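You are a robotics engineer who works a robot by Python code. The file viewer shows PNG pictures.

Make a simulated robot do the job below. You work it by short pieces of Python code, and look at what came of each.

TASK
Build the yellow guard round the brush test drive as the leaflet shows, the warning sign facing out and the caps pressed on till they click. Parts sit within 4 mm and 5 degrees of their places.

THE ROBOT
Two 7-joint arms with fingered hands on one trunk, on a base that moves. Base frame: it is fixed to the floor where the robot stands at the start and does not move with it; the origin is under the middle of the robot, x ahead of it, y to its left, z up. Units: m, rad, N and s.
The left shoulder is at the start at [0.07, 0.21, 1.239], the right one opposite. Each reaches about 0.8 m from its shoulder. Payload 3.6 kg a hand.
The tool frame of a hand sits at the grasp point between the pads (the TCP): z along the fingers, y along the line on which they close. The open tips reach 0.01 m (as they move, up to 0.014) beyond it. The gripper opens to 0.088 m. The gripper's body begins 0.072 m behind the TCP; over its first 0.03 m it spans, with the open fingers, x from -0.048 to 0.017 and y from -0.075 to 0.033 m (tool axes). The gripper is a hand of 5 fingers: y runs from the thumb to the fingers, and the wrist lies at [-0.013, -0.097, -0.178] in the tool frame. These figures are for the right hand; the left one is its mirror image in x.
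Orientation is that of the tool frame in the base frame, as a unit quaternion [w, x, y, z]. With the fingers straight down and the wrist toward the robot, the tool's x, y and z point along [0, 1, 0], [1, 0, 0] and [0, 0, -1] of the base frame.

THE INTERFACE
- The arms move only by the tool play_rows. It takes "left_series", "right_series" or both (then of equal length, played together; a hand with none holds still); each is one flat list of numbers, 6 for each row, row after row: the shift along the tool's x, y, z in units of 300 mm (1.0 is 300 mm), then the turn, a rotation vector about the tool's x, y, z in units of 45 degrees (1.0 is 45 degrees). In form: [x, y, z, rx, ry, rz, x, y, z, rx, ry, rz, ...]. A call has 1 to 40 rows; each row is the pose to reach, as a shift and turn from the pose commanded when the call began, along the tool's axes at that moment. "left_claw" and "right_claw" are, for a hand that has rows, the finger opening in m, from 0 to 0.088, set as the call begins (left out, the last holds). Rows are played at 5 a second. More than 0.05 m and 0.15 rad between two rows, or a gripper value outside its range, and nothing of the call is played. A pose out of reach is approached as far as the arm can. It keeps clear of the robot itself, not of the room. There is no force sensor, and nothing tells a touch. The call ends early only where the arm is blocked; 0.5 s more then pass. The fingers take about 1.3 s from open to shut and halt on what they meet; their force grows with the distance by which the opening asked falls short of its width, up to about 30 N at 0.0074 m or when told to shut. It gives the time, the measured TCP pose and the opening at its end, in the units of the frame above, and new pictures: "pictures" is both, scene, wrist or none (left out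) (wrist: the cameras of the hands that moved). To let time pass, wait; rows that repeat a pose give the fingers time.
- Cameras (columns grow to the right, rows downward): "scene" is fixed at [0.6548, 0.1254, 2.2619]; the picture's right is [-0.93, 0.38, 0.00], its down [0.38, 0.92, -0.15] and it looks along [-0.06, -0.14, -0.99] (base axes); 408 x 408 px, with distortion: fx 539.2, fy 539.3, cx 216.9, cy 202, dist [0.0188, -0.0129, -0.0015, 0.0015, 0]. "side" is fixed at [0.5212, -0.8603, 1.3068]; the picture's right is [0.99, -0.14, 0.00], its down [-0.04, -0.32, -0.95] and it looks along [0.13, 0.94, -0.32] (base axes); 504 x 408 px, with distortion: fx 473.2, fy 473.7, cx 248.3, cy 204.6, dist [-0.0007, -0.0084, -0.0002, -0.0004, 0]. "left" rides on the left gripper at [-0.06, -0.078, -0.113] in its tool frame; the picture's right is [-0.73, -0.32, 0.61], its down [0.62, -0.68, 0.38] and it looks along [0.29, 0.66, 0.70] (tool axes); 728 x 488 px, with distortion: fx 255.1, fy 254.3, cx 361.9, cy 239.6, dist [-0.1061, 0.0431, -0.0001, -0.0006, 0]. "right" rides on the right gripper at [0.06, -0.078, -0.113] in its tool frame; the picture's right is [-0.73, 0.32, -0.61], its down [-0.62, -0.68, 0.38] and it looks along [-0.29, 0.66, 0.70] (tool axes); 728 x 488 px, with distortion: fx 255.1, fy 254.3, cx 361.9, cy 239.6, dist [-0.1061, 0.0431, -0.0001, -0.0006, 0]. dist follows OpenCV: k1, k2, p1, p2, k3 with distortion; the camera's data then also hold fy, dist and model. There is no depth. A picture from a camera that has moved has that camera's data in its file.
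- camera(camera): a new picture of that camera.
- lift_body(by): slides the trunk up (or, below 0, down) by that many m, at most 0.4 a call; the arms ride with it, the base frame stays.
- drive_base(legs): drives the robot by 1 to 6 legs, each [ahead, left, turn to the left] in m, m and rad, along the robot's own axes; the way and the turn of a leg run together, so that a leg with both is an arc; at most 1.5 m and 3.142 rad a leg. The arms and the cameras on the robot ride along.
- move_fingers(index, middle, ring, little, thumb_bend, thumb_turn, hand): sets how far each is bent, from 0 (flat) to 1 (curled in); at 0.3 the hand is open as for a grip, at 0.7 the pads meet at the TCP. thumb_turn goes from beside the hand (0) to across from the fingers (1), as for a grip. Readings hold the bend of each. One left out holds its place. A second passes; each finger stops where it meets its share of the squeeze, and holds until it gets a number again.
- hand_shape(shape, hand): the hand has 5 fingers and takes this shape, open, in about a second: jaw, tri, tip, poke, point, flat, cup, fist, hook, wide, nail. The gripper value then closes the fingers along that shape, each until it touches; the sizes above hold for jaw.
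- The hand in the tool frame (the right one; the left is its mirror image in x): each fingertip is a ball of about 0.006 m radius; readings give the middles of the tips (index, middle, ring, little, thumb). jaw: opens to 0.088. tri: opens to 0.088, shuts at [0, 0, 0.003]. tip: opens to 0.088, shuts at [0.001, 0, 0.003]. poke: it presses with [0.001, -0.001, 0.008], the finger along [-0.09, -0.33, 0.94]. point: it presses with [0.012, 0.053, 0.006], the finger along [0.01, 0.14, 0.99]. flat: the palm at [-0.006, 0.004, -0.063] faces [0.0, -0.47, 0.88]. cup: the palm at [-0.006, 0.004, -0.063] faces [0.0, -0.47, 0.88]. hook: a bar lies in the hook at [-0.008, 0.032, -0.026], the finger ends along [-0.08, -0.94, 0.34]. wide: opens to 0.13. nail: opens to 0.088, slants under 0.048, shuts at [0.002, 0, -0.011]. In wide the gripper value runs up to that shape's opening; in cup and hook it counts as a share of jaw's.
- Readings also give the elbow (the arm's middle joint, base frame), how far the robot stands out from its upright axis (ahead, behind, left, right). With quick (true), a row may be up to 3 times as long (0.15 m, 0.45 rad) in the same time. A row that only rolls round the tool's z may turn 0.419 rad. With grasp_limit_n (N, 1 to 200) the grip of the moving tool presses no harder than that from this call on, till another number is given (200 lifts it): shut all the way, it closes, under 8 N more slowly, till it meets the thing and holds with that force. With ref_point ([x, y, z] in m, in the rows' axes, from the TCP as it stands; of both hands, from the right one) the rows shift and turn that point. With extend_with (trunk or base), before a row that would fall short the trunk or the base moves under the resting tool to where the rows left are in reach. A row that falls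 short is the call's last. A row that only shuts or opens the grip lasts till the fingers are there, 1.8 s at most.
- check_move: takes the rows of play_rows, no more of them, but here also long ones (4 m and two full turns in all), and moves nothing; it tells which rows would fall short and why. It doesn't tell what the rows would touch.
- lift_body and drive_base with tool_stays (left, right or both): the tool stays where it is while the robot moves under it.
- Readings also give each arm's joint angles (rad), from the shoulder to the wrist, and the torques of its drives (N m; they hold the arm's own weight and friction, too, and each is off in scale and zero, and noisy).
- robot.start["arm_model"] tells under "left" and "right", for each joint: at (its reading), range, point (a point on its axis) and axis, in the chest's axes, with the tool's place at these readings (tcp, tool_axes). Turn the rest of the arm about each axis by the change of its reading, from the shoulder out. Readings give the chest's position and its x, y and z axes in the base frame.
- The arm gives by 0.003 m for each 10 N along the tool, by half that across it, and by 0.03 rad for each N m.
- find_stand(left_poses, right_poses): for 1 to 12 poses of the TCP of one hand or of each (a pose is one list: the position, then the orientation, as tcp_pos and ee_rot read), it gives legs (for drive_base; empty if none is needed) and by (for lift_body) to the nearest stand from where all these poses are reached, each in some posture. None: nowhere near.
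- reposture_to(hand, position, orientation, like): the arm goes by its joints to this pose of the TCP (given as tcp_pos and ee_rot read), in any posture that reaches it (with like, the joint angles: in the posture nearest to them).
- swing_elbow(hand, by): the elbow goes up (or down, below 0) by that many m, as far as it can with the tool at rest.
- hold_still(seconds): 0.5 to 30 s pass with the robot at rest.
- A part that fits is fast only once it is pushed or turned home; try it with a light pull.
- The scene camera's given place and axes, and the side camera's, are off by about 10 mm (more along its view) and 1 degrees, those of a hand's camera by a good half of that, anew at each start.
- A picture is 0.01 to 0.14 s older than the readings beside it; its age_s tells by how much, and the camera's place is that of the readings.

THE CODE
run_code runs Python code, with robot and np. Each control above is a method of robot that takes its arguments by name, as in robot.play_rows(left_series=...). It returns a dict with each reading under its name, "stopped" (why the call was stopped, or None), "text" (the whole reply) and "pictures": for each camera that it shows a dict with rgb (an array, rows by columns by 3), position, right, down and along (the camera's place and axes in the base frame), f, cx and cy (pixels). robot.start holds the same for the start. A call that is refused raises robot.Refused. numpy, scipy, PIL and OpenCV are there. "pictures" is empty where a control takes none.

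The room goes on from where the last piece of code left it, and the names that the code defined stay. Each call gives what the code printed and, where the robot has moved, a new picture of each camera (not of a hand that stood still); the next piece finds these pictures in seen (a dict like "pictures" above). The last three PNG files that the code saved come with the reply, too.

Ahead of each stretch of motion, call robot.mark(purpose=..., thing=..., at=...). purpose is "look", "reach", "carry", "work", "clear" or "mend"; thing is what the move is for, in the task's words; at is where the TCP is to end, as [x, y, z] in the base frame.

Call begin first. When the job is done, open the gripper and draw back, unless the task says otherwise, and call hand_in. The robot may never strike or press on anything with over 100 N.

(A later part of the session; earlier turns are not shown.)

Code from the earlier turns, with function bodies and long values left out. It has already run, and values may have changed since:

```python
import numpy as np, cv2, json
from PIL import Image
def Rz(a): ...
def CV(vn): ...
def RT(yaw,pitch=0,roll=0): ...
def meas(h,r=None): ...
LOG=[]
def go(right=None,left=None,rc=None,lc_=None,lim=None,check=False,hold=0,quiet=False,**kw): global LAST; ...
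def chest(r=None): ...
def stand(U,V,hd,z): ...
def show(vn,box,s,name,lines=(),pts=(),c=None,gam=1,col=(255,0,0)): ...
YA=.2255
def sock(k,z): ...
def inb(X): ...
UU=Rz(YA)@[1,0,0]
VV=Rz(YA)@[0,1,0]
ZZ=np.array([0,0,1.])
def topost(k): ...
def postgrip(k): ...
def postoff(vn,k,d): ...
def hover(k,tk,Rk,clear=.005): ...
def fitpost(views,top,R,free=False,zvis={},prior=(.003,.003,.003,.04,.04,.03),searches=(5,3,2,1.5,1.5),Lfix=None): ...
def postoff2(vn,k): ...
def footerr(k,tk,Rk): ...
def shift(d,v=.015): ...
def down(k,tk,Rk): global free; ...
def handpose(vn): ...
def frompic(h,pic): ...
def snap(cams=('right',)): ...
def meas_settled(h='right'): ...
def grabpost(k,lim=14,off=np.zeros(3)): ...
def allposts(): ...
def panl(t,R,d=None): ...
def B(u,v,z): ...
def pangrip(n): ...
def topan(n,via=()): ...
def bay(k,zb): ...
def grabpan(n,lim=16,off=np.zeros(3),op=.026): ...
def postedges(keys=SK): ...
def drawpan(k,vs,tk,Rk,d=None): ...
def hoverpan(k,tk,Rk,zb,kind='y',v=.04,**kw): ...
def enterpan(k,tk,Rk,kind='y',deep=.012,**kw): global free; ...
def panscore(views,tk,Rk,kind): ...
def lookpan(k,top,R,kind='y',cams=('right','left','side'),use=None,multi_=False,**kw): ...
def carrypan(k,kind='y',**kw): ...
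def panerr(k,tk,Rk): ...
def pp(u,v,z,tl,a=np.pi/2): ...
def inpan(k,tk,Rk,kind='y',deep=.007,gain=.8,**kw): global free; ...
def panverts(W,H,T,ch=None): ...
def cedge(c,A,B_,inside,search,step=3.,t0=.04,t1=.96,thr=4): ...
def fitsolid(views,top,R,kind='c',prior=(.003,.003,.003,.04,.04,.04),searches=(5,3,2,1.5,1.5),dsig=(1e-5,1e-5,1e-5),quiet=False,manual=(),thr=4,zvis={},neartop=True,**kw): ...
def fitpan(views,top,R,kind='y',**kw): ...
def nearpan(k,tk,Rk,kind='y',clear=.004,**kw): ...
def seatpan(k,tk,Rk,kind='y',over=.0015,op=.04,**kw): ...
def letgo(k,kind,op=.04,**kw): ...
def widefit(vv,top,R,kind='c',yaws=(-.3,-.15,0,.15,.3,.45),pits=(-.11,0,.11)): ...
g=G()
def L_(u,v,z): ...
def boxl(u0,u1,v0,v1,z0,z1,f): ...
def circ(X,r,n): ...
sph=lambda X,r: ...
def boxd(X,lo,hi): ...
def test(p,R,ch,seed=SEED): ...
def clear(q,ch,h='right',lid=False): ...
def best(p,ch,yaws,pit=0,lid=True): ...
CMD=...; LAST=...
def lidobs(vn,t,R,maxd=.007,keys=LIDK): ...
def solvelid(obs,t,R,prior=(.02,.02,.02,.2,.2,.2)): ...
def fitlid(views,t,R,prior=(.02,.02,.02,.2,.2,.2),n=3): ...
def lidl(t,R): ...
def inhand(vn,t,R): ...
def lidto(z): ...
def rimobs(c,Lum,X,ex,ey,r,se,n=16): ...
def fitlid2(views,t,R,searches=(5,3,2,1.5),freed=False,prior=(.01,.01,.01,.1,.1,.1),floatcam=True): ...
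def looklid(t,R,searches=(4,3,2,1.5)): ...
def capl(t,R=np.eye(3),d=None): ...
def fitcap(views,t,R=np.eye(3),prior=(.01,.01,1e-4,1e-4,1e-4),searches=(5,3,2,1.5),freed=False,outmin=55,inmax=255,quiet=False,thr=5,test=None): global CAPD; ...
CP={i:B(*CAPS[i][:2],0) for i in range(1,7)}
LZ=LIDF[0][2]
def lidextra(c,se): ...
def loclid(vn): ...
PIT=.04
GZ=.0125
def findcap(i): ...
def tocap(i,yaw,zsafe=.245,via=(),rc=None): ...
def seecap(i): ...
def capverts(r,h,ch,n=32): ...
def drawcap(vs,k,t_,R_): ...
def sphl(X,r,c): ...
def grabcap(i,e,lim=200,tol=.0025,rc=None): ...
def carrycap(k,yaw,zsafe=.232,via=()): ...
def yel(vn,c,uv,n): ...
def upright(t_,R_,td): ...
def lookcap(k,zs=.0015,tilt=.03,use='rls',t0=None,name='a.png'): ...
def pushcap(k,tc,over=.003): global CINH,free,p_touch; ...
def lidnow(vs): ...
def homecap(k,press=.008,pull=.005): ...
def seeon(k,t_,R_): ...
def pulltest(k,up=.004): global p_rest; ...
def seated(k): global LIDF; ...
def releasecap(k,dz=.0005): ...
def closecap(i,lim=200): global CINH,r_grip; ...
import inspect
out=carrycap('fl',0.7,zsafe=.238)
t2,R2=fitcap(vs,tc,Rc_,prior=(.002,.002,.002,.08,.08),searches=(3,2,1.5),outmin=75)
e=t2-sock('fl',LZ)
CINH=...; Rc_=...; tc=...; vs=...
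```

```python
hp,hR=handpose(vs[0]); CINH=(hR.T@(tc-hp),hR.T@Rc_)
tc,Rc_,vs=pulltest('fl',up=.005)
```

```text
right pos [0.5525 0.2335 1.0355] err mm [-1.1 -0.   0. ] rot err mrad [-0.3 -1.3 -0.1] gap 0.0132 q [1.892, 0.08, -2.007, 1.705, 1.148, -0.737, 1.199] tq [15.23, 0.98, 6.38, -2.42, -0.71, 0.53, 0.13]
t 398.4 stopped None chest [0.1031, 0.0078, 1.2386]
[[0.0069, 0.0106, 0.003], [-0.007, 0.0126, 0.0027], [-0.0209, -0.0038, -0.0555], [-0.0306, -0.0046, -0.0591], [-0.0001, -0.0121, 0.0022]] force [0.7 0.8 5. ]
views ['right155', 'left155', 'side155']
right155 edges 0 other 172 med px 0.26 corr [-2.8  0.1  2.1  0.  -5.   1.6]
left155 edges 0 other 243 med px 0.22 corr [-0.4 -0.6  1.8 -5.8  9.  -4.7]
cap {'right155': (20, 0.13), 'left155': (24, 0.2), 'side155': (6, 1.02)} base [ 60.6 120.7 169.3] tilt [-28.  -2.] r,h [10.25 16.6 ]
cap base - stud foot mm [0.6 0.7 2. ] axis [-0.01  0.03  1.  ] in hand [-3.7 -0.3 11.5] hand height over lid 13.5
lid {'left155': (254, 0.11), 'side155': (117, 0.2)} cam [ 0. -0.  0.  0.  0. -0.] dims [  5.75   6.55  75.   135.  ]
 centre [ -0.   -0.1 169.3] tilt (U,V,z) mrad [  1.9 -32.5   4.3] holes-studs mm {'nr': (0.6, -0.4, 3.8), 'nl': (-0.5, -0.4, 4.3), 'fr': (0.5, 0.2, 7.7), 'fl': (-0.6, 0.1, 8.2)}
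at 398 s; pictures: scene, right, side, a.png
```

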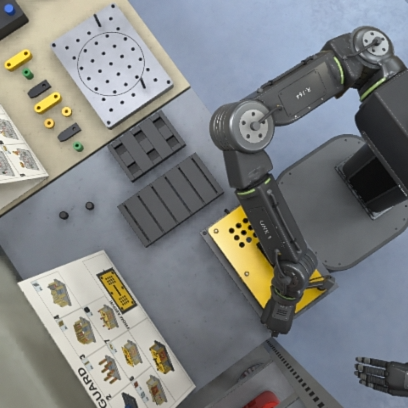

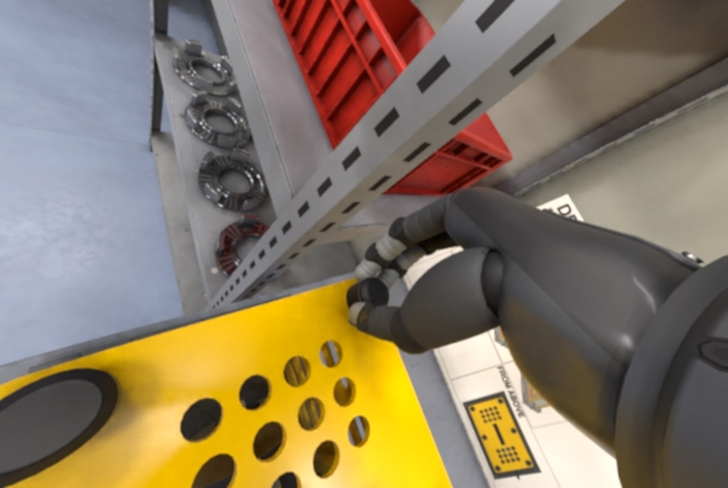

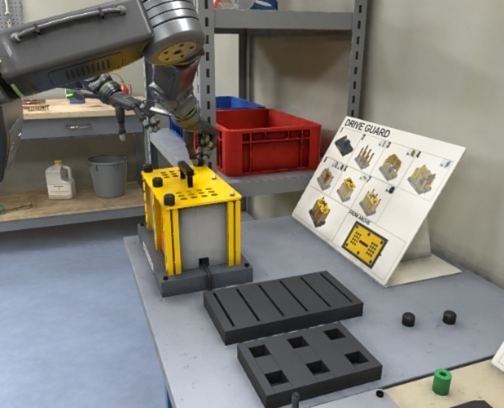

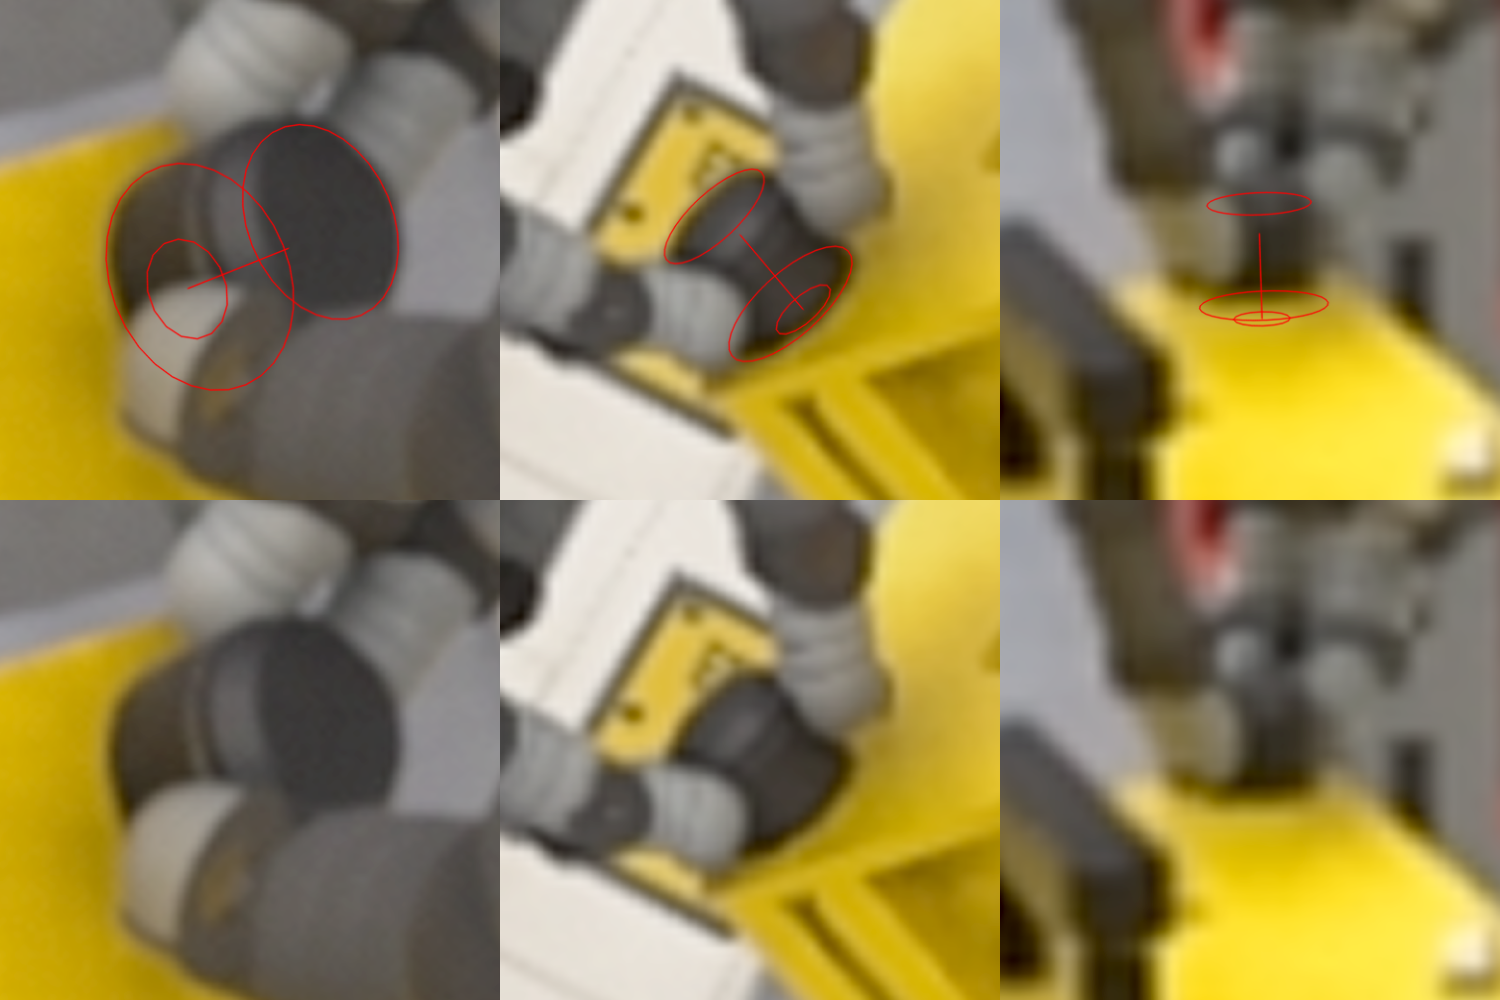

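```python
vs=releasecap('fl',dz=-.003)
```

```text
right pos [0.5528 0.2356 1.0309] err mm [-0.8  2.1  3.4] rot err mrad [ 0.2 -5.7  2.3] gap 0.0145 q [1.878, 0.075, -2.009, 1.7, 1.129, -0.735, 1.208] tq [12.28, 0.53, 4.19, -0.79, 0.02, 0.25, 0.11]
t 399.6 stopped None chest [0.1025, 0.007, 1.2385]
force [-1.9 -0.8 -0.4]
right pos [0.5542 0.2352 1.03  ] err mm [0.6 1.7 2.5] rot err mrad [ 3.4 -2.6  4.3] gap 0.0368 q [1.876, 0.075, -2.011, 1.7, 1.127, -0.735, 1.21] tq [12.63, 1.1, 4.46, -0.92, -0.33, 0.27, 0.13]
t 401.9 stopped None chest [0.1026, 0.0072, 1.2384]
views ['right156', 'left156', 'side156', 'scene156']
left156 edges 0 other 44 med px 0.09 corr [ 0.4 -0.4 -0.   0.6  0.3  0.1]
lid {'left156': (244, 0.12), 'side156': (113, 0.24), 'scene156': (182, 0.17)} cam [-0. -0.  0. -0.  0. -0.] dims [  5.75   6.55  75.   135.  ]
 centre [  0.4  -0.3 166.8] tilt (U,V,z) mrad [ 2.  -2.4  4.9] holes-studs mm {'nr': (1.0, -0.6, 3.2), 'nl': (-0.2, -0.6, 3.6), 'fr': (1.0, 0.0, 3.5), 'fl': (-0.2, -0.0, 3.9)}
right156 edges 0 other 199 med px 0.41 corr [-1.8 -1.4 -0.7  2.4  0.5  0.1]
cap {'right156': (50, 0.07), 'left156': (40, 0.13), 'side156': (6, 0.13)} base [ 60.  120.7 168.2] tilt [ -9. -11.] r,h [10.25 16.6 ]
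cap base - stud foot mm [-0.   0.7  0.9]
at 402 s; pictures: scene, right, side, a.png
```

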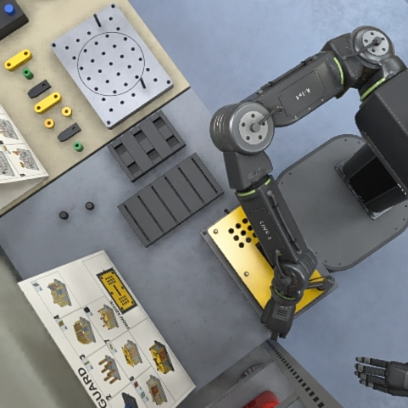

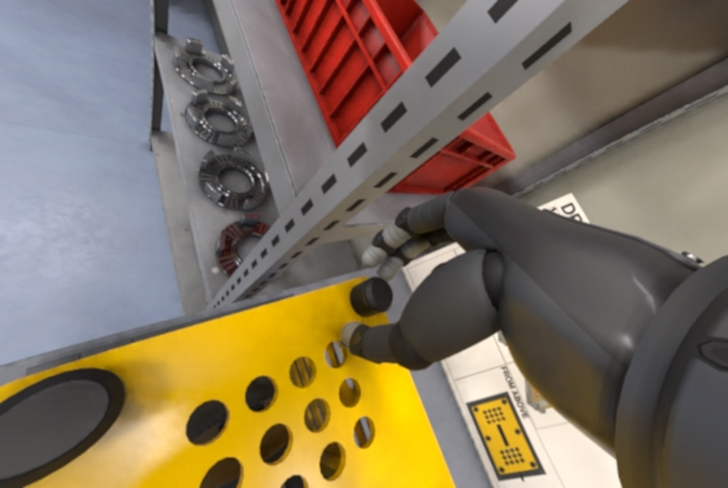

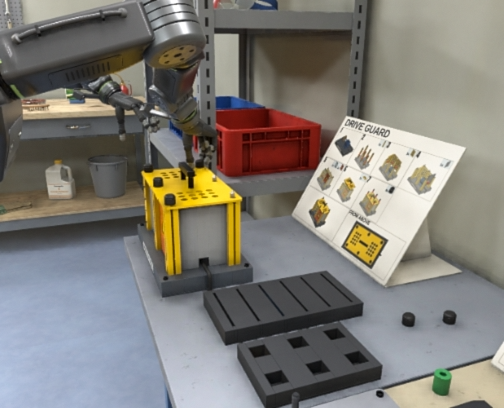

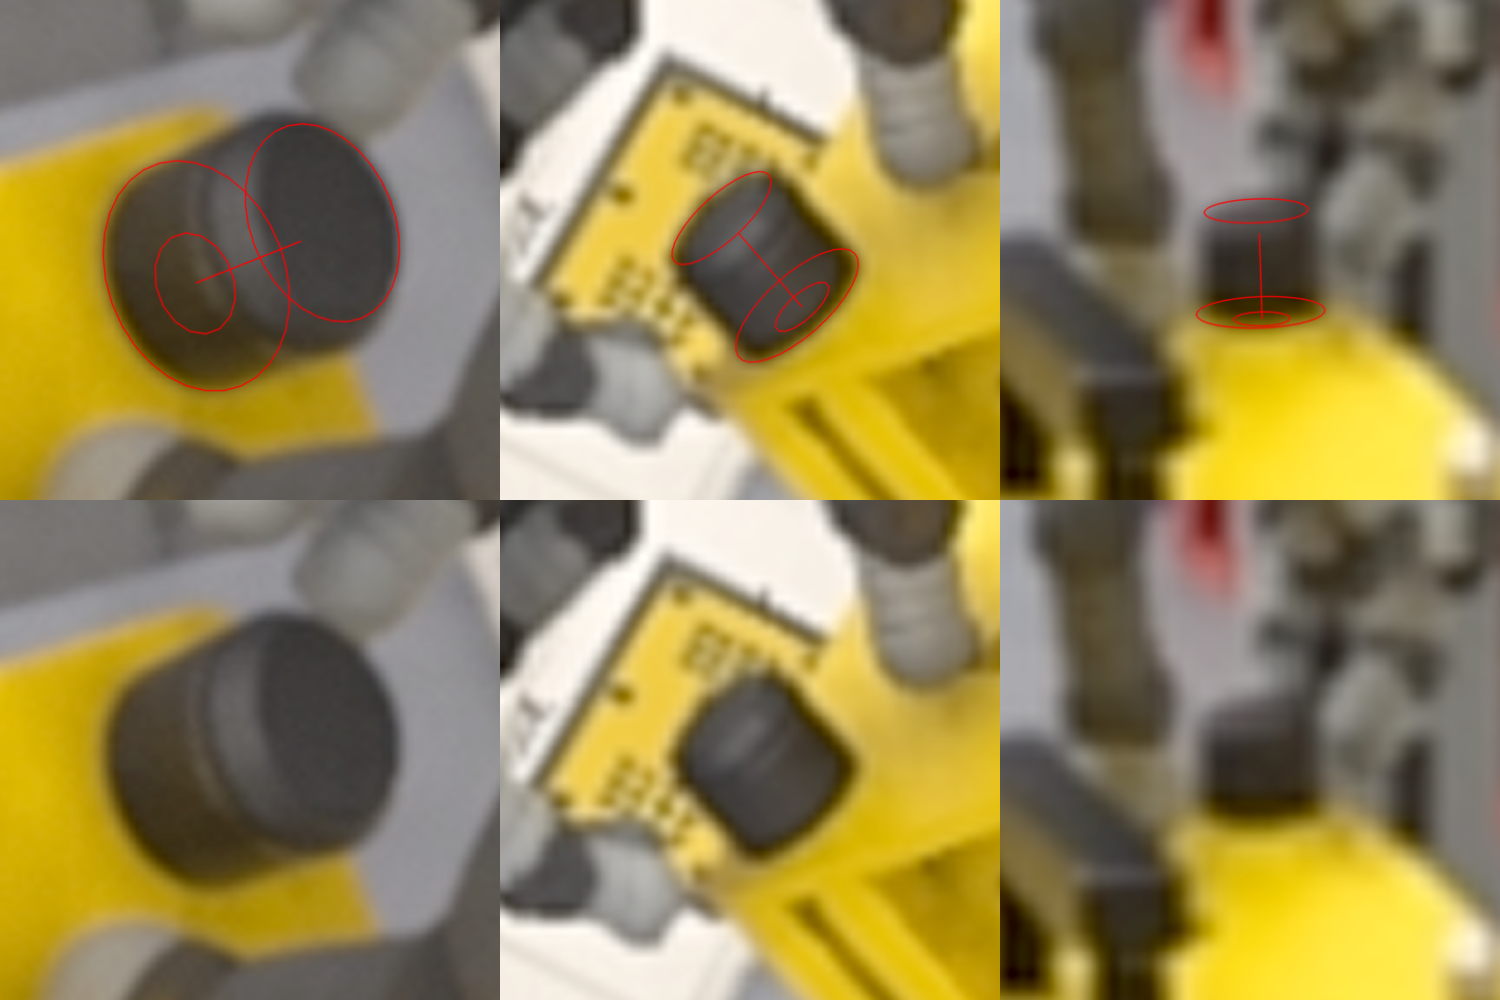

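```python
print(LAST['robot x, y, heading'],LAST['stands out'],LAST['trunk travel left (down, up)'],LAST['left_tcp_pos'],LAST['left_elbow'],LAST['left_joint angles'])
for i in (5,6): CP[i]=findcap(i)
```

```text
[0.1012, 0.0062, 0.19] [0.536, 0.267, 0.57, 0.275] [-0.775, 0.165] [0.401, 0.4025, 1.0703] [-0.0076, 0.4998, 1.2335] [1.588, 1.939, -1.681, 2.272, 2.053, -0.674, -0.698]
views ['scene157', 'side157']
cap {'scene157': (19, 0.21), 'side157': (32, 0.15)} base [ 283.  -382.6   -0. ] tilt [ 0. -0.] r,h [10.25 16.6 ]
views ['scene158', 'side158']
cap {'scene158': (19, 0.22), 'side158': (32, 0.13)} base [ 352.5 -401.7   -0. ] tilt [ 0. -0.] r,h [10.25 16.6 ]
at 402 s; pictures: none, as the robot has not moved
```

```python
for st in [(-.43,0,-.035,1.239),(-.41,-.10,.2,1.17),(-.41,-.10,.2,1.239),(-.41,-.10,.1,1.2),(-.41,-.12,.1,1.239),(-.41,-.08,.2,1.2),(-.40,-.12,0,1.2)]:
    ch=stand(*st); print(st)
    print('  c5',best(CP[5]+ZZ*GZ,ch,[-.2,0,.2,.4],PIT))
    print('  c6',best(CP[6]+ZZ*GZ,ch,[-.2,0,.2,.4],PIT))
    print('  fm',best(sock('fm',LZ+.010),ch,[.2,.4,.6,.8,1.,1.2],PIT))
    print('  fr',best(sock('fr',LZ+.010),ch,[.2,.4,.6,.8,1.,1.2],PIT))
print(chest(), stand(-.43,0,-.035,1.239))
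```

```text
(-0.43, 0, -0.035, 1.239)
  c5 -0.2:   --       +0.0:   --       +0.2:   --       +0.4:   --      
  c6 -0.2:   --       +0.0:   --       +0.2:   --       +0.4:   --      
  fm +0.2:m0.34 c 26  +0.4:m0.40 c 29  +0.6:m0.49 c 32  +0.8:m0.57 c 36  +1.0:m0.64 c 40  +1.2:m0.65 c 40 
  fr +0.2:m0.35 c 40  +0.4:m0.40 c 40  +0.6:m0.44 c 40  +0.8:m0.50 c 40  +1.0:m0.57 c 40  +1.2:m0.59 c 40 
(-0.41, -0.1, 0.2, 1.17)
  c5 -0.2:m0.60 c 99  +0.0:m0.73 c 99  +0.2:m0.82 c 99  +0.4:m0.83 c 99 
  c6 -0.2:m0.72 c 99  +0.0:m0.69 c 99  +0.2:m0.56 c 99  +0.4:m0.16 c 99 
  fm +0.2:m0.31 c 26  +0.4:m0.34 c 29  +0.6:m0.40 c 32  +0.8:m0.46 c 36  +1.0:m0.53 c 40  +1.2:m0.58 c 40 
  fr +0.2:m0.22 c 40  +0.4:m0.22 c 40  +0.6:m0.24 c 40  +0.8:m0.28 c 40  +1.0:m0.33 c 40  +1.2:m0.40 c 40 
(-0.41, -0.1, 0.2, 1.239)
  c5 -0.2:m0.73 c 99  +0.0:m0.86 c 99  +0.2:m0.93 c 99  +0.4:m0.93 c 99 
  c6 -0.2:m0.43 c 99  +0.0:m0.29 c 99  +0.2:   --       +0.4:   --      
  fm +0.2:m0.28 c 26  +0.4:m0.32 c 29  +0.6:m0.38 c 32  +0.8:m0.46 c 36  +1.0:m0.53 c 40  +1.2:m0.58 c 40 
  fr +0.2:m0.22 c 40  +0.4:m0.22 c 40  +0.6:m0.24 c 40  +0.8:m0.28 c 40  +1.0:m0.33 c 40  +1.2:m0.40 c 40 
(-0.41, -0.1, 0.1, 1.2)
  c5 -0.2:m0.66 c 99  +0.0:m0.78 c 99  +0.2:m0.86 c 99  +0.4:m0.83 c 99 
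  c6 -0.2:m0.25 c 99  +0.0:   --       +0.2:   --       +0.4:   --      
  fm +0.2:m0.32 c 26  +0.4:m0.36 c 29  +0.6:m0.42 c 32  +0.8:m0.49 c 36  +1.0:m0.57 c 40  +1.2:m0.63 c 40 
  fr +0.2:m0.29 c 40  +0.4:m0.30 c 40  +0.6:m0.32 c 40  +0.8:m0.36 c 40  +1.0:m0.41 c 40  +1.2:m0.48 c 40 
(-0.41, -0.12, 0.1, 1.239)
  c5 -0.2:m0.70 c 99  +0.0:m0.84 c 99  +0.2:m0.90 c 99  +0.4:m0.86 c 99 
  c6 -0.2:   --       +0.0:   --       +0.2:   --       +0.4:   --      
  fm +0.2:m0.30 c 26  +0.4:m0.34 c 29  +0.6:m0.41 c 32  +0.8:m0.49 c 36  +1.0:m0.58 c 40  +1.2:m0.65 c 40 
  fr +0.2:m0.28 c 40  +0.4:m0.33 c 40  +0.6:m0.35 c 40  +0.8:m0.39 c 40  +1.0:m0.44 c 40  +1.2:m0.51 c 40 
(-0.41, -0.08, 0.2, 1.2)
  c5 -0.2:m0.69 c 99  +0.0:m0.82 c 99  +0.2:m0.88 c 99  +0.4:m0.86 c 99 
  c6 -0.2:m0.59 c 99  +0.0:m0.50 c 99  +0.2:m0.16 c 99  +0.4:   --      
  fm +0.2:m0.29 c 26  +0.4:m0.33 c 29  +0.6:m0.39 c 32  +0.8:m0.44 c 36  +1.0:m0.48 c 40  +1.2:m0.54 c 40 
  fr +0.2:m0.18 c 40  +0.4:m0.18 c 40  +0.6:m0.21 c 40  +0.8:m0.25 c 40  +1.0:m0.31 c 40  +1.2:m0.38 c 40 
(-0.4, -0.12, 0, 1.2)
  c5 -0.2:m0.63 c 99  +0.0:m0.75 c 99  +0.2:m0.83 c 99  +0.4:m0.81 c 99 
  c6 -0.2:   --       +0.0:   --       +0.2:   --       +0.4:   --      
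  fm +0.2:m0.32 c 26  +0.4:m0.37 c 29  +0.6:m0.44 c 32  +0.8:m0.51 c 36  +1.0:m0.58 c 40  +1.2:m0.63 c 40 
  fr +0.2:m0.33 c 40  +0.4:m0.38 c 40  +0.6:m0.40 c 40  +0.8:m0.43 c 40  +1.0:m0.49 c 40  +1.2:m0.56 c 40 
(array([0.1026, 0.0072, 1.2384]), array([[ 0.9812, -0.1929,  0.0016],
       [ 0.1929,  0.9812,  0.0021],
       [-0.002 , -0.0018,  1.    ]])) (array([0.103 , 0.0071, 1.239 ]), array([[ 0.9819, -0.1892,  0.    ],
       [ 0.1892,  0.9819,  0.    ],
       [ 0.    ,  0.    ,  1.    ]]))
at 402 s; pictures: none, as the robot has not moved
```

```python
import types
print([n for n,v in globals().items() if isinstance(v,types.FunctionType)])
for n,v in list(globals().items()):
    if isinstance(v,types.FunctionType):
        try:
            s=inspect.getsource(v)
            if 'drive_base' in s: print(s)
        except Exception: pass
print(inb(np.array(LAST['left_tcp_pos'])),inb(np.array(LAST['left_elbow'])), g['ba'],YA)
print([ (r_['clock'],r_['robot x, y, heading']) for i,r_ in enumerate(LOG) if i==0 or np.abs(np.array(r_['robot x, y, heading'])-LOG[i-1]['robot x, y, heading']).max()>.01])
```

```text
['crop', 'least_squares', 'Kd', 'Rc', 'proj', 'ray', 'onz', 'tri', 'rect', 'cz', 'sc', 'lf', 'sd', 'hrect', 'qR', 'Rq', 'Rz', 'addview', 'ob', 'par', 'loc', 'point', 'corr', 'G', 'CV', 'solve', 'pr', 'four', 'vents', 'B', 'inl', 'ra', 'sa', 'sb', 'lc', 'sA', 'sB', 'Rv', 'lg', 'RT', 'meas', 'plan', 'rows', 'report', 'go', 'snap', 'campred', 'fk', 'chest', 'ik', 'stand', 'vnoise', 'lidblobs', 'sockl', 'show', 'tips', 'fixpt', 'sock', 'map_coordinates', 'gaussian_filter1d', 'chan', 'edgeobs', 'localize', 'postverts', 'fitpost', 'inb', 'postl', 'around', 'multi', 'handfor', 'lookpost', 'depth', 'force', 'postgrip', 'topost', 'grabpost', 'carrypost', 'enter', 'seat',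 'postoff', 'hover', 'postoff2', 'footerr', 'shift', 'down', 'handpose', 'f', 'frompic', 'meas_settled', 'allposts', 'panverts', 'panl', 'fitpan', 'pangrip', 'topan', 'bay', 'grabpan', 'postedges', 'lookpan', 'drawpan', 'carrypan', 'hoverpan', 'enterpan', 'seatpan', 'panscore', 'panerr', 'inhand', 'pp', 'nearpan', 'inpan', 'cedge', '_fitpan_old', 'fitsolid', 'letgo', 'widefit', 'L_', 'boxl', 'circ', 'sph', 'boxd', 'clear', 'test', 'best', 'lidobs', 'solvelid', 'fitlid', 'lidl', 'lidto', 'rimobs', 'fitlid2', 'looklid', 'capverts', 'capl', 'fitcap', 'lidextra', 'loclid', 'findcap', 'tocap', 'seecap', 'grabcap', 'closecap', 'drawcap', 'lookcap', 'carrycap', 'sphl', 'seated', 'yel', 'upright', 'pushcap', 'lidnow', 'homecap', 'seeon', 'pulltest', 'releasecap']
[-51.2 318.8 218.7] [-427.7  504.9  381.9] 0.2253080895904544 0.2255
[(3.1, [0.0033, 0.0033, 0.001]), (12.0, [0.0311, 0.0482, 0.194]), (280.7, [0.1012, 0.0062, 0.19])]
at 402 s; pictures: none, as the robot has not moved
```

```python
vs=snap(('scene','left'))
def foot(U,V,hd,a=.267,b=.275,rr=.1,z=.2):
    pts=[]
    for cx,cy,a0 in((a-rr,b-rr,0),(-a+rr,b-rr,90),(-a+rr,-b+rr,180),(a-rr,-b+rr,270)):
        for t in np.radians(np.linspace(a0,a0+90,6)): pts.append([cx+rr*np.cos(t),cy+rr*np.sin(t),0])
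    X,R_=stand(U,V,hd,0); P=np.array(pts+pts[:1])@R_.T+X; P[:,2]=z; return P
show(vs[0],(150,60,408,340),4,'ft1.png',lines=[foot(-.43,0,-.035),foot(-.413,-.10,.2)])
Image.fromarray(CV(vs[1])['rgb']).save('ft2.png')
```

```text
views ['scene159', 'left159']
at 402 s; pictures: ft1.png, ft2.png
```

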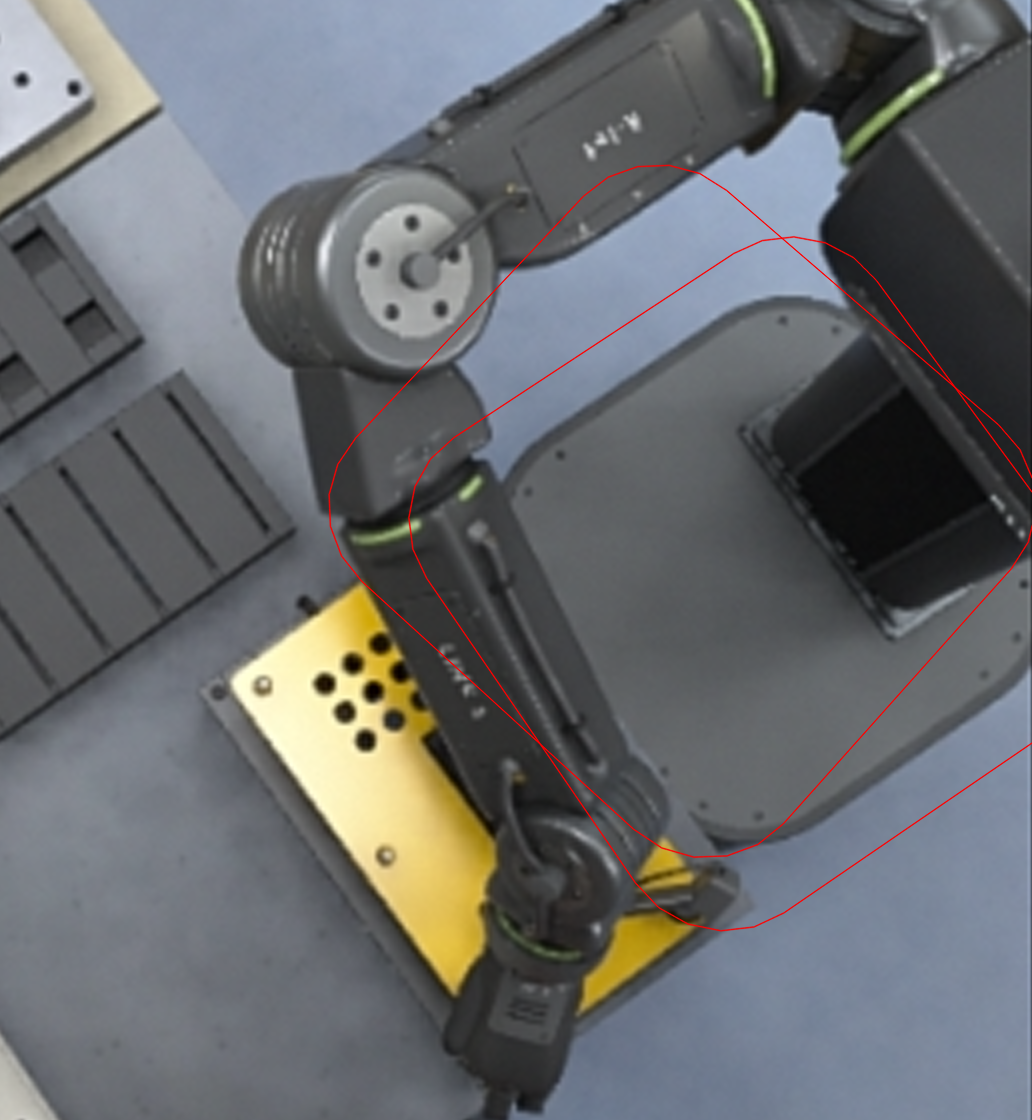

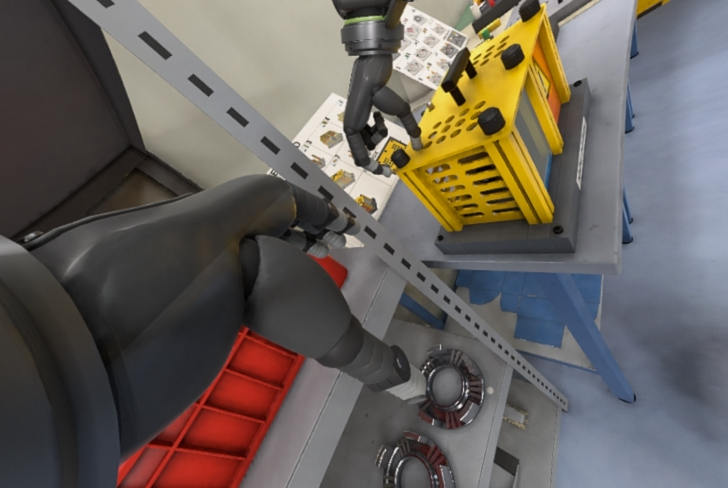

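```python
p0,R_=CMD['right']; Rn=RT(YA+0.05,PIT); pw=B(.235,-.383,g['tz']+.13); print(inb(pw))
w=[(np.r_[p0[:2],g['tz']+.255],R_,.1,.03),(np.r_[B(.2,-.3,0)[:2],g['tz']+.225],Rn,.22,.08),(pw,Rn,.18)]
r=go(right=w,check=True)
if 'every row is in reach' in r['text'] and abs(inb(pw)[2]-130)<1:
    robot.mark(purpose='reach',thing='cap',at=(CP[5]+ZZ*GZ).tolist())
    r=go(right=w)
    x,y,h=LAST['robot x, y, heading']; X,Rs_=stand(-.41,-.10,.2,0); th=g['ba']+.2-h
    d=Rz(-h)[:2,:2]@(X[:2]-[x,y]+np.array([-.002,-.001]))
    Vm=np.array([[np.sin(th),-(1-np.cos(th))],[1-np.cos(th),np.sin(th)]])/th; leg=[*np.linalg.solve(Vm,d),th]; print('leg',leg)
    r=robot.drive_base(legs=[[float(v) for v in leg]],tool_stays='both'); LAST=r; CMD={h:meas(h) for h in('left','right')}
    print(r['text'][:1800]); print(inb(np.r_[r['robot x, y, heading'][:2],0]),r['robot x, y, heading'][2]-g['ba'])
```

```text
[ 235.  -383.   981.6]
36 rows right hand would fall short: row 23, 24, 25, 26, 27, 28, 29, 30, 31, 32, 33, 34, 35, 36 (row 23: joint 6 at its end (1 is at the shoulder); short by 0.006 m and 0.0 rad; no clear posture reaches the last pose from here; with extend_with the robot looks for a place from which the rows are in reach)
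right fingertips at the last pose, as now bent (base frame): [[0.856, -0.206, 1.833], [0.861, -0.219, 1.833], [0.834, -0.241, 1.88], [0.835, -0.25, 1.886], [0.812, -0.225, 1.832]]
at 402 s; pictures: scene, side
```

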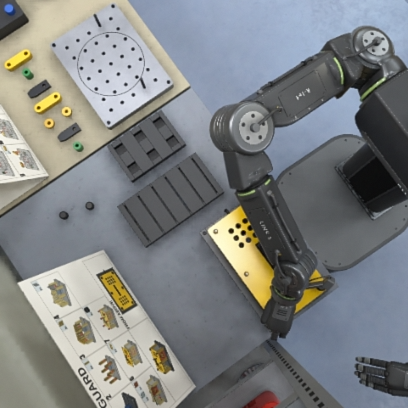

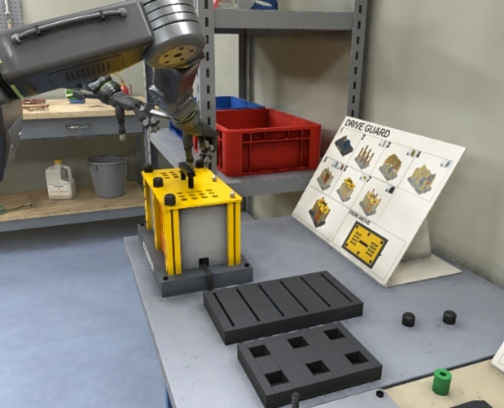

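```python
p0,R_=CMD['right']; Rn=RT(YA+0.05,PIT); pw=B(.235,-.383,.13); print(inb(pw))
w=[(np.r_[p0[:2],g['tz']+.255],R_,.1,.03),(B(.2,-.3,.225),Rn,.22,.08),(pw,Rn,.18)]
r=go(right=w,check=True)
if 'every row is in reach' in r['text'] and abs(inb(pw)[2]-130)<1:
    robot.mark(purpose='reach',thing='cap',at=(CP[5]+ZZ*GZ).tolist())
    r=go(right=w)
    x,y,h=LAST['robot x, y, heading']; X,Rs_=stand(-.41,-.10,.2,0); th=g['ba']+.2-h
    d=Rz(-h)[:2,:2]@(X[:2]-[x,y]+np.array([-.002,-.001]))
    Vm=np.array([[np.sin(th),-(1-np.cos(th))],[1-np.cos(th),np.sin(th)]])/th; leg=[*np.linalg.solve(Vm,d),th]; print('leg',leg)
    r=robot.drive_base(legs=[[float(v) for v in leg]],tool_stays='both'); LAST=r; CMD={h:meas(h) for h in('left','right')}
    print(r['text'][:1800]); print(inb(np.r_[r['robot x, y, heading'][:2],0]),r['robot x, y, heading'][2]-g['ba'])
```

```text
[ 235. -383.  130.]
19 rows every row is in reach
right fingertips at the last pose, as now bent (base frame): [[0.857, -0.205, 0.981], [0.861, -0.218, 0.981], [0.834, -0.24, 1.029], [0.836, -0.249, 1.035], [0.812, -0.225, 0.98]]
right pos [ 0.8371 -0.2201  0.9827] err mm [ 0.3 -2.5  1.1] rot err mrad [ 3.3 -2.4  2.7] gap 0.0368 q [1.672, 0.827, -2.066, 1.115, 1.66, -0.55, 0.257] tq [13.56, -1.07, 4.42, -1.27, 0.03, 0.47, 0.13]
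t 407.0 stopped None chest [0.1037, 0.0054, 1.2387]
leg [np.float64(0.011524138239543449), np.float64(-0.10154715998644588), np.float64(0.2353080895904544)]
clock: 410.1
left_tcp_pos: [0.3988, 0.4031, 1.0699]
left_ee_rot: [0.129, 0.863, 0.483, 0.073]
left_finger_gap: 0.0877
left_shape: jaw
left_bend: [0.3, 0.3, 0.3, 0.3, 0.3, 0.97]
left_fingertips: [[-0.0042, 0.0489, 0.002], [0.0091, 0.0494, 0.0025], [0.0228, 0.0498, -0.0011], [0.0357, 0.0478, -0.0163], [-0.0002, -0.0503, 0.0014]]
left_joint angles: [1.634, 1.637, -1.71, 1.918, 2.309, -0.85, -1.028]
left_joint torques: [5.91, -0.44, 6.54, 0.47, 0.34, 0.26, -0.01]
left_elbow: [-0.001, 0.4178, 1.2335]
right_tcp_pos: [0.8356, -0.2171, 0.9824]
right_ee_rot: [0.012, 0.602, 0.798, 0.018]
right_finger_gap: 0.0368
right_shape: tri
right_bend: [0.55, 0.54, 0.95, 0.96, 0.53, 1.0]
right_fingertips: [[0.0068, 0.0231, 0.0027], [-0.0069, 0.0237, 0.0037], [-0.021, -0.0056, -0.0458], [-0.0292, -0.0071, -0.052], [0.0004, -0.0252, 0.0018]]
right_joint angles: [1.873, 1.183, -2.22, 1.644, 1.087, -0.668, 0.92]
right_joint torques: [10.11, -1.95, 4.93, -0.27, -0.22, 0.36, 0.08]
right_elbow: [0.5327, -0.4436, 1.2608]
trunk travel left (down, up): [-0.774, 0.166]
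robot x, y, heading: [0.1414, -0.0859, 0.433]
stands out: [0.627, 0.267, 0.578, 0.555]
chest position: [0.1449, -0.0858, 1.2383]
chest axes: [[0.9085, 0.4179, -0.0022], [-0.4179, 0.9085, 0.0], [0.002, 0.001, 1.0]]
[-413.4  -99.3 -851.6] 0.2076919104095456
at 410 s; pictures: scene, right, side
```

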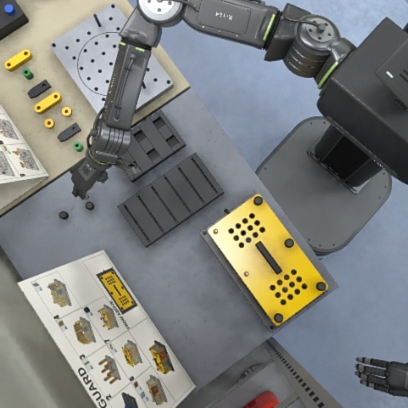

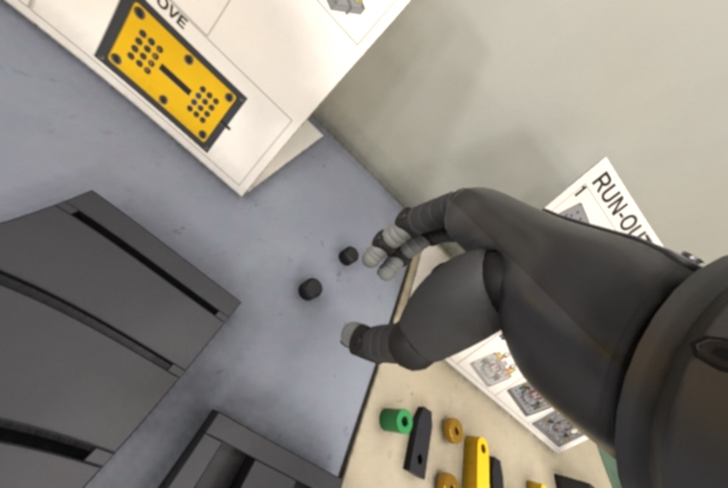

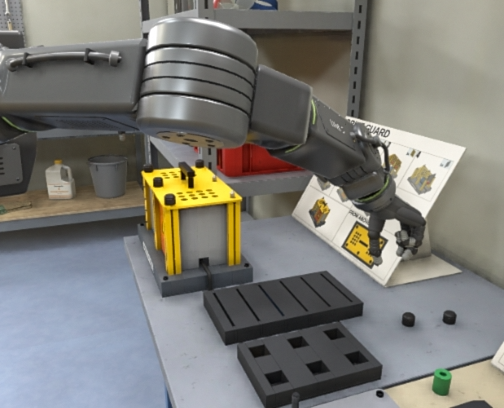

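```python
r=robot.lift_body(by=-.065,tool_stays='left'); LAST=r; CMD={h:meas(h) for h in('left','right')}
print(r['stopped'],r['chest position'],inb(np.array(r['right_tcp_pos'])),inb(np.array(r['left_tcp_pos'])))
Rn=RT(YA+0.0,PIT); pg=CP[5]+ZZ*GZ
w=[(pg+ZZ*.035,Rn,.1)]
r=go(right=w+[(pg,Rn,.1)],check=True)
if 'every row is in reach' in r['text'] and inb(CMD['right'][0])[2]>45:
    r=go(right=w); e=seecap(5)
```

```text
None [0.1441, -0.0872, 1.1703] [ 233.1 -382.7   67.2] [-52.6 320.4 218.8]
6 rows every row is in reach
right fingertips at the last pose, as now bent (base frame): [[0.905, -0.194, 0.862], [0.91, -0.208, 0.862], [0.882, -0.228, 0.91], [0.882, -0.237, 0.915], [0.86, -0.212, 0.861]]
right pos [ 0.8842 -0.2049  0.8975] err mm [ 0.7  1.6 -1.6] rot err mrad [-3.  -1.6  2.6] gap 0.0368 q [1.717, 1.021, -2.131, 1.375, 1.182, -0.613, 0.873] tq [11.61, -1.53, 4.67, -0.93, -0.21, 0.39, 0.14]
t 413.1 stopped None chest [0.145, -0.0861, 1.1734]
views ['right160', 'side160']
cap {'right160': (73, 0.13)} base [ 282.5 -384.5   -0. ] tilt [-0.  0.] r,h [10.25 16.6 ]
to grip pose mm (U,V,z) [ -0.4  -4.7 -33.8] elbow [ -73.6 -498.9  333.6] (196, 13)
at 413 s; pictures: scene, right, side, a.png
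```

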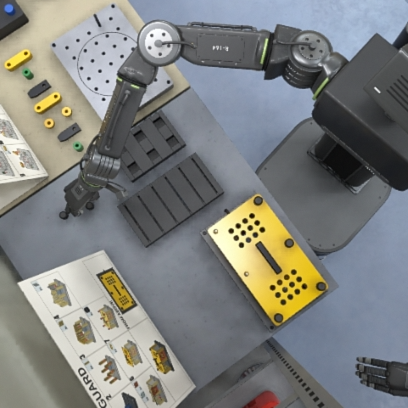

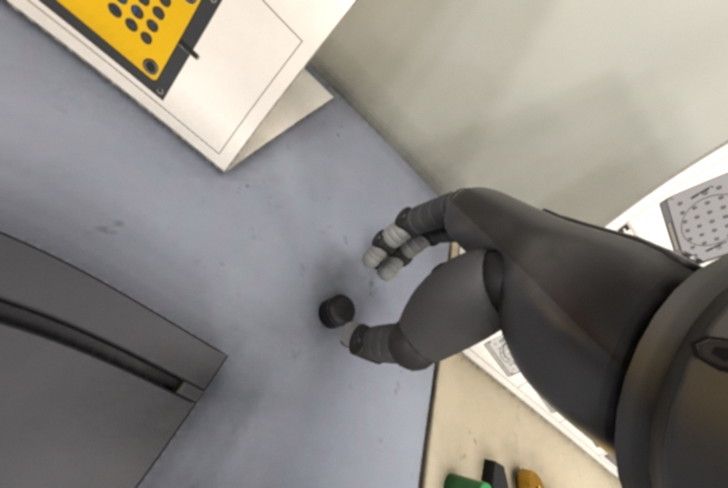

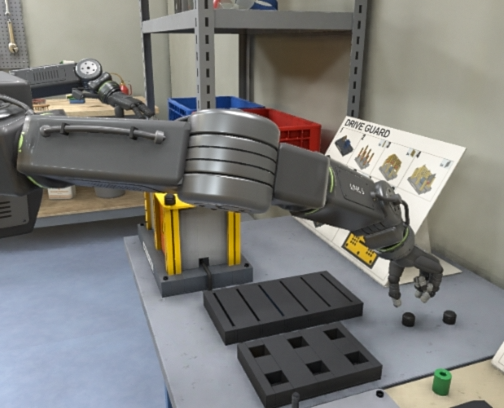

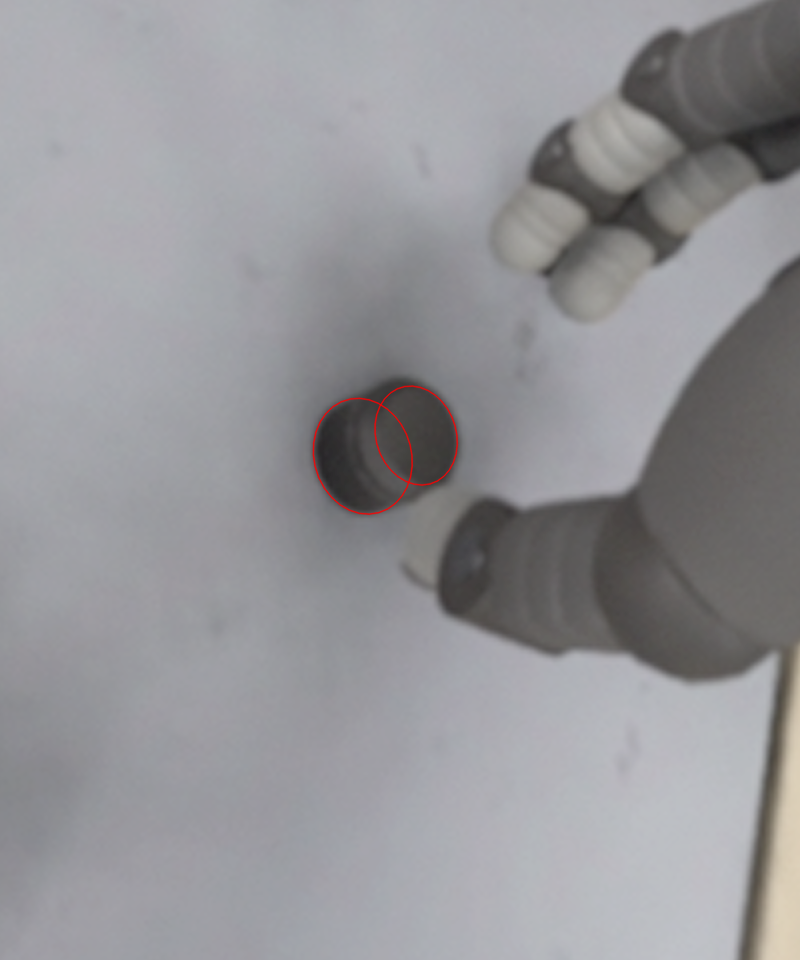

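```python
e2=grabcap(5,e+VV*.001-UU*.0005,tol=.003)
```

```text
right pos [ 0.884  -0.2093  0.8631] err mm [ 0.6  0.7 -1. ] rot err mrad [-3.  -1.6  2.6] gap 0.0368 q [1.628, 1.0, -2.126, 1.325, 1.134, -0.543, 0.913] tq [11.89, -0.89, 4.53, -0.97, -0.22, 0.37, 0.13]
t 414.8 stopped None chest [0.1452, -0.0861, 1.1734]
views ['right161', 'side161']
cap {'right161': (61, 0.19)} base [ 282.7 -385.4    0. ] tilt [ 0. -0.] r,h [10.25 16.6 ]
to grip pose mm (U,V,z) [0.4 0.3 0.2] elbow [ -67.2 -494.4  317.7] (203, 13)
right pos [ 0.8839 -0.2091  0.8631] err mm [ 0.5  0.9 -1. ] rot err mrad [-3.  -1.6  2.6] gap 0.0157 q [1.628, 1.0, -2.126, 1.325, 1.133, -0.541, 0.915] tq [12.32, -0.56, 4.56, -0.76, -0.09, 0.31, 0.11]
t 416.1 stopped None chest [0.1451, -0.0861, 1.1734]
[[0.0071, 0.014, 0.0032], [-0.0083, 0.0121, 0.0026], [-0.0216, -0.0058, -0.0498], [-0.0304, -0.0064, -0.0565], [-0.0006, -0.0117, 0.001]]
views ['right162', 'side162']
cap {'right162': (60, 0.36)} base [ 285.3 -386.5    0.4] tilt [-0.  0.] r,h [10.25 16.6 ]
cap base in hand [-1.   2.5 12.1]
at 416 s; pictures: scene, right, side, a.png, c.png
```

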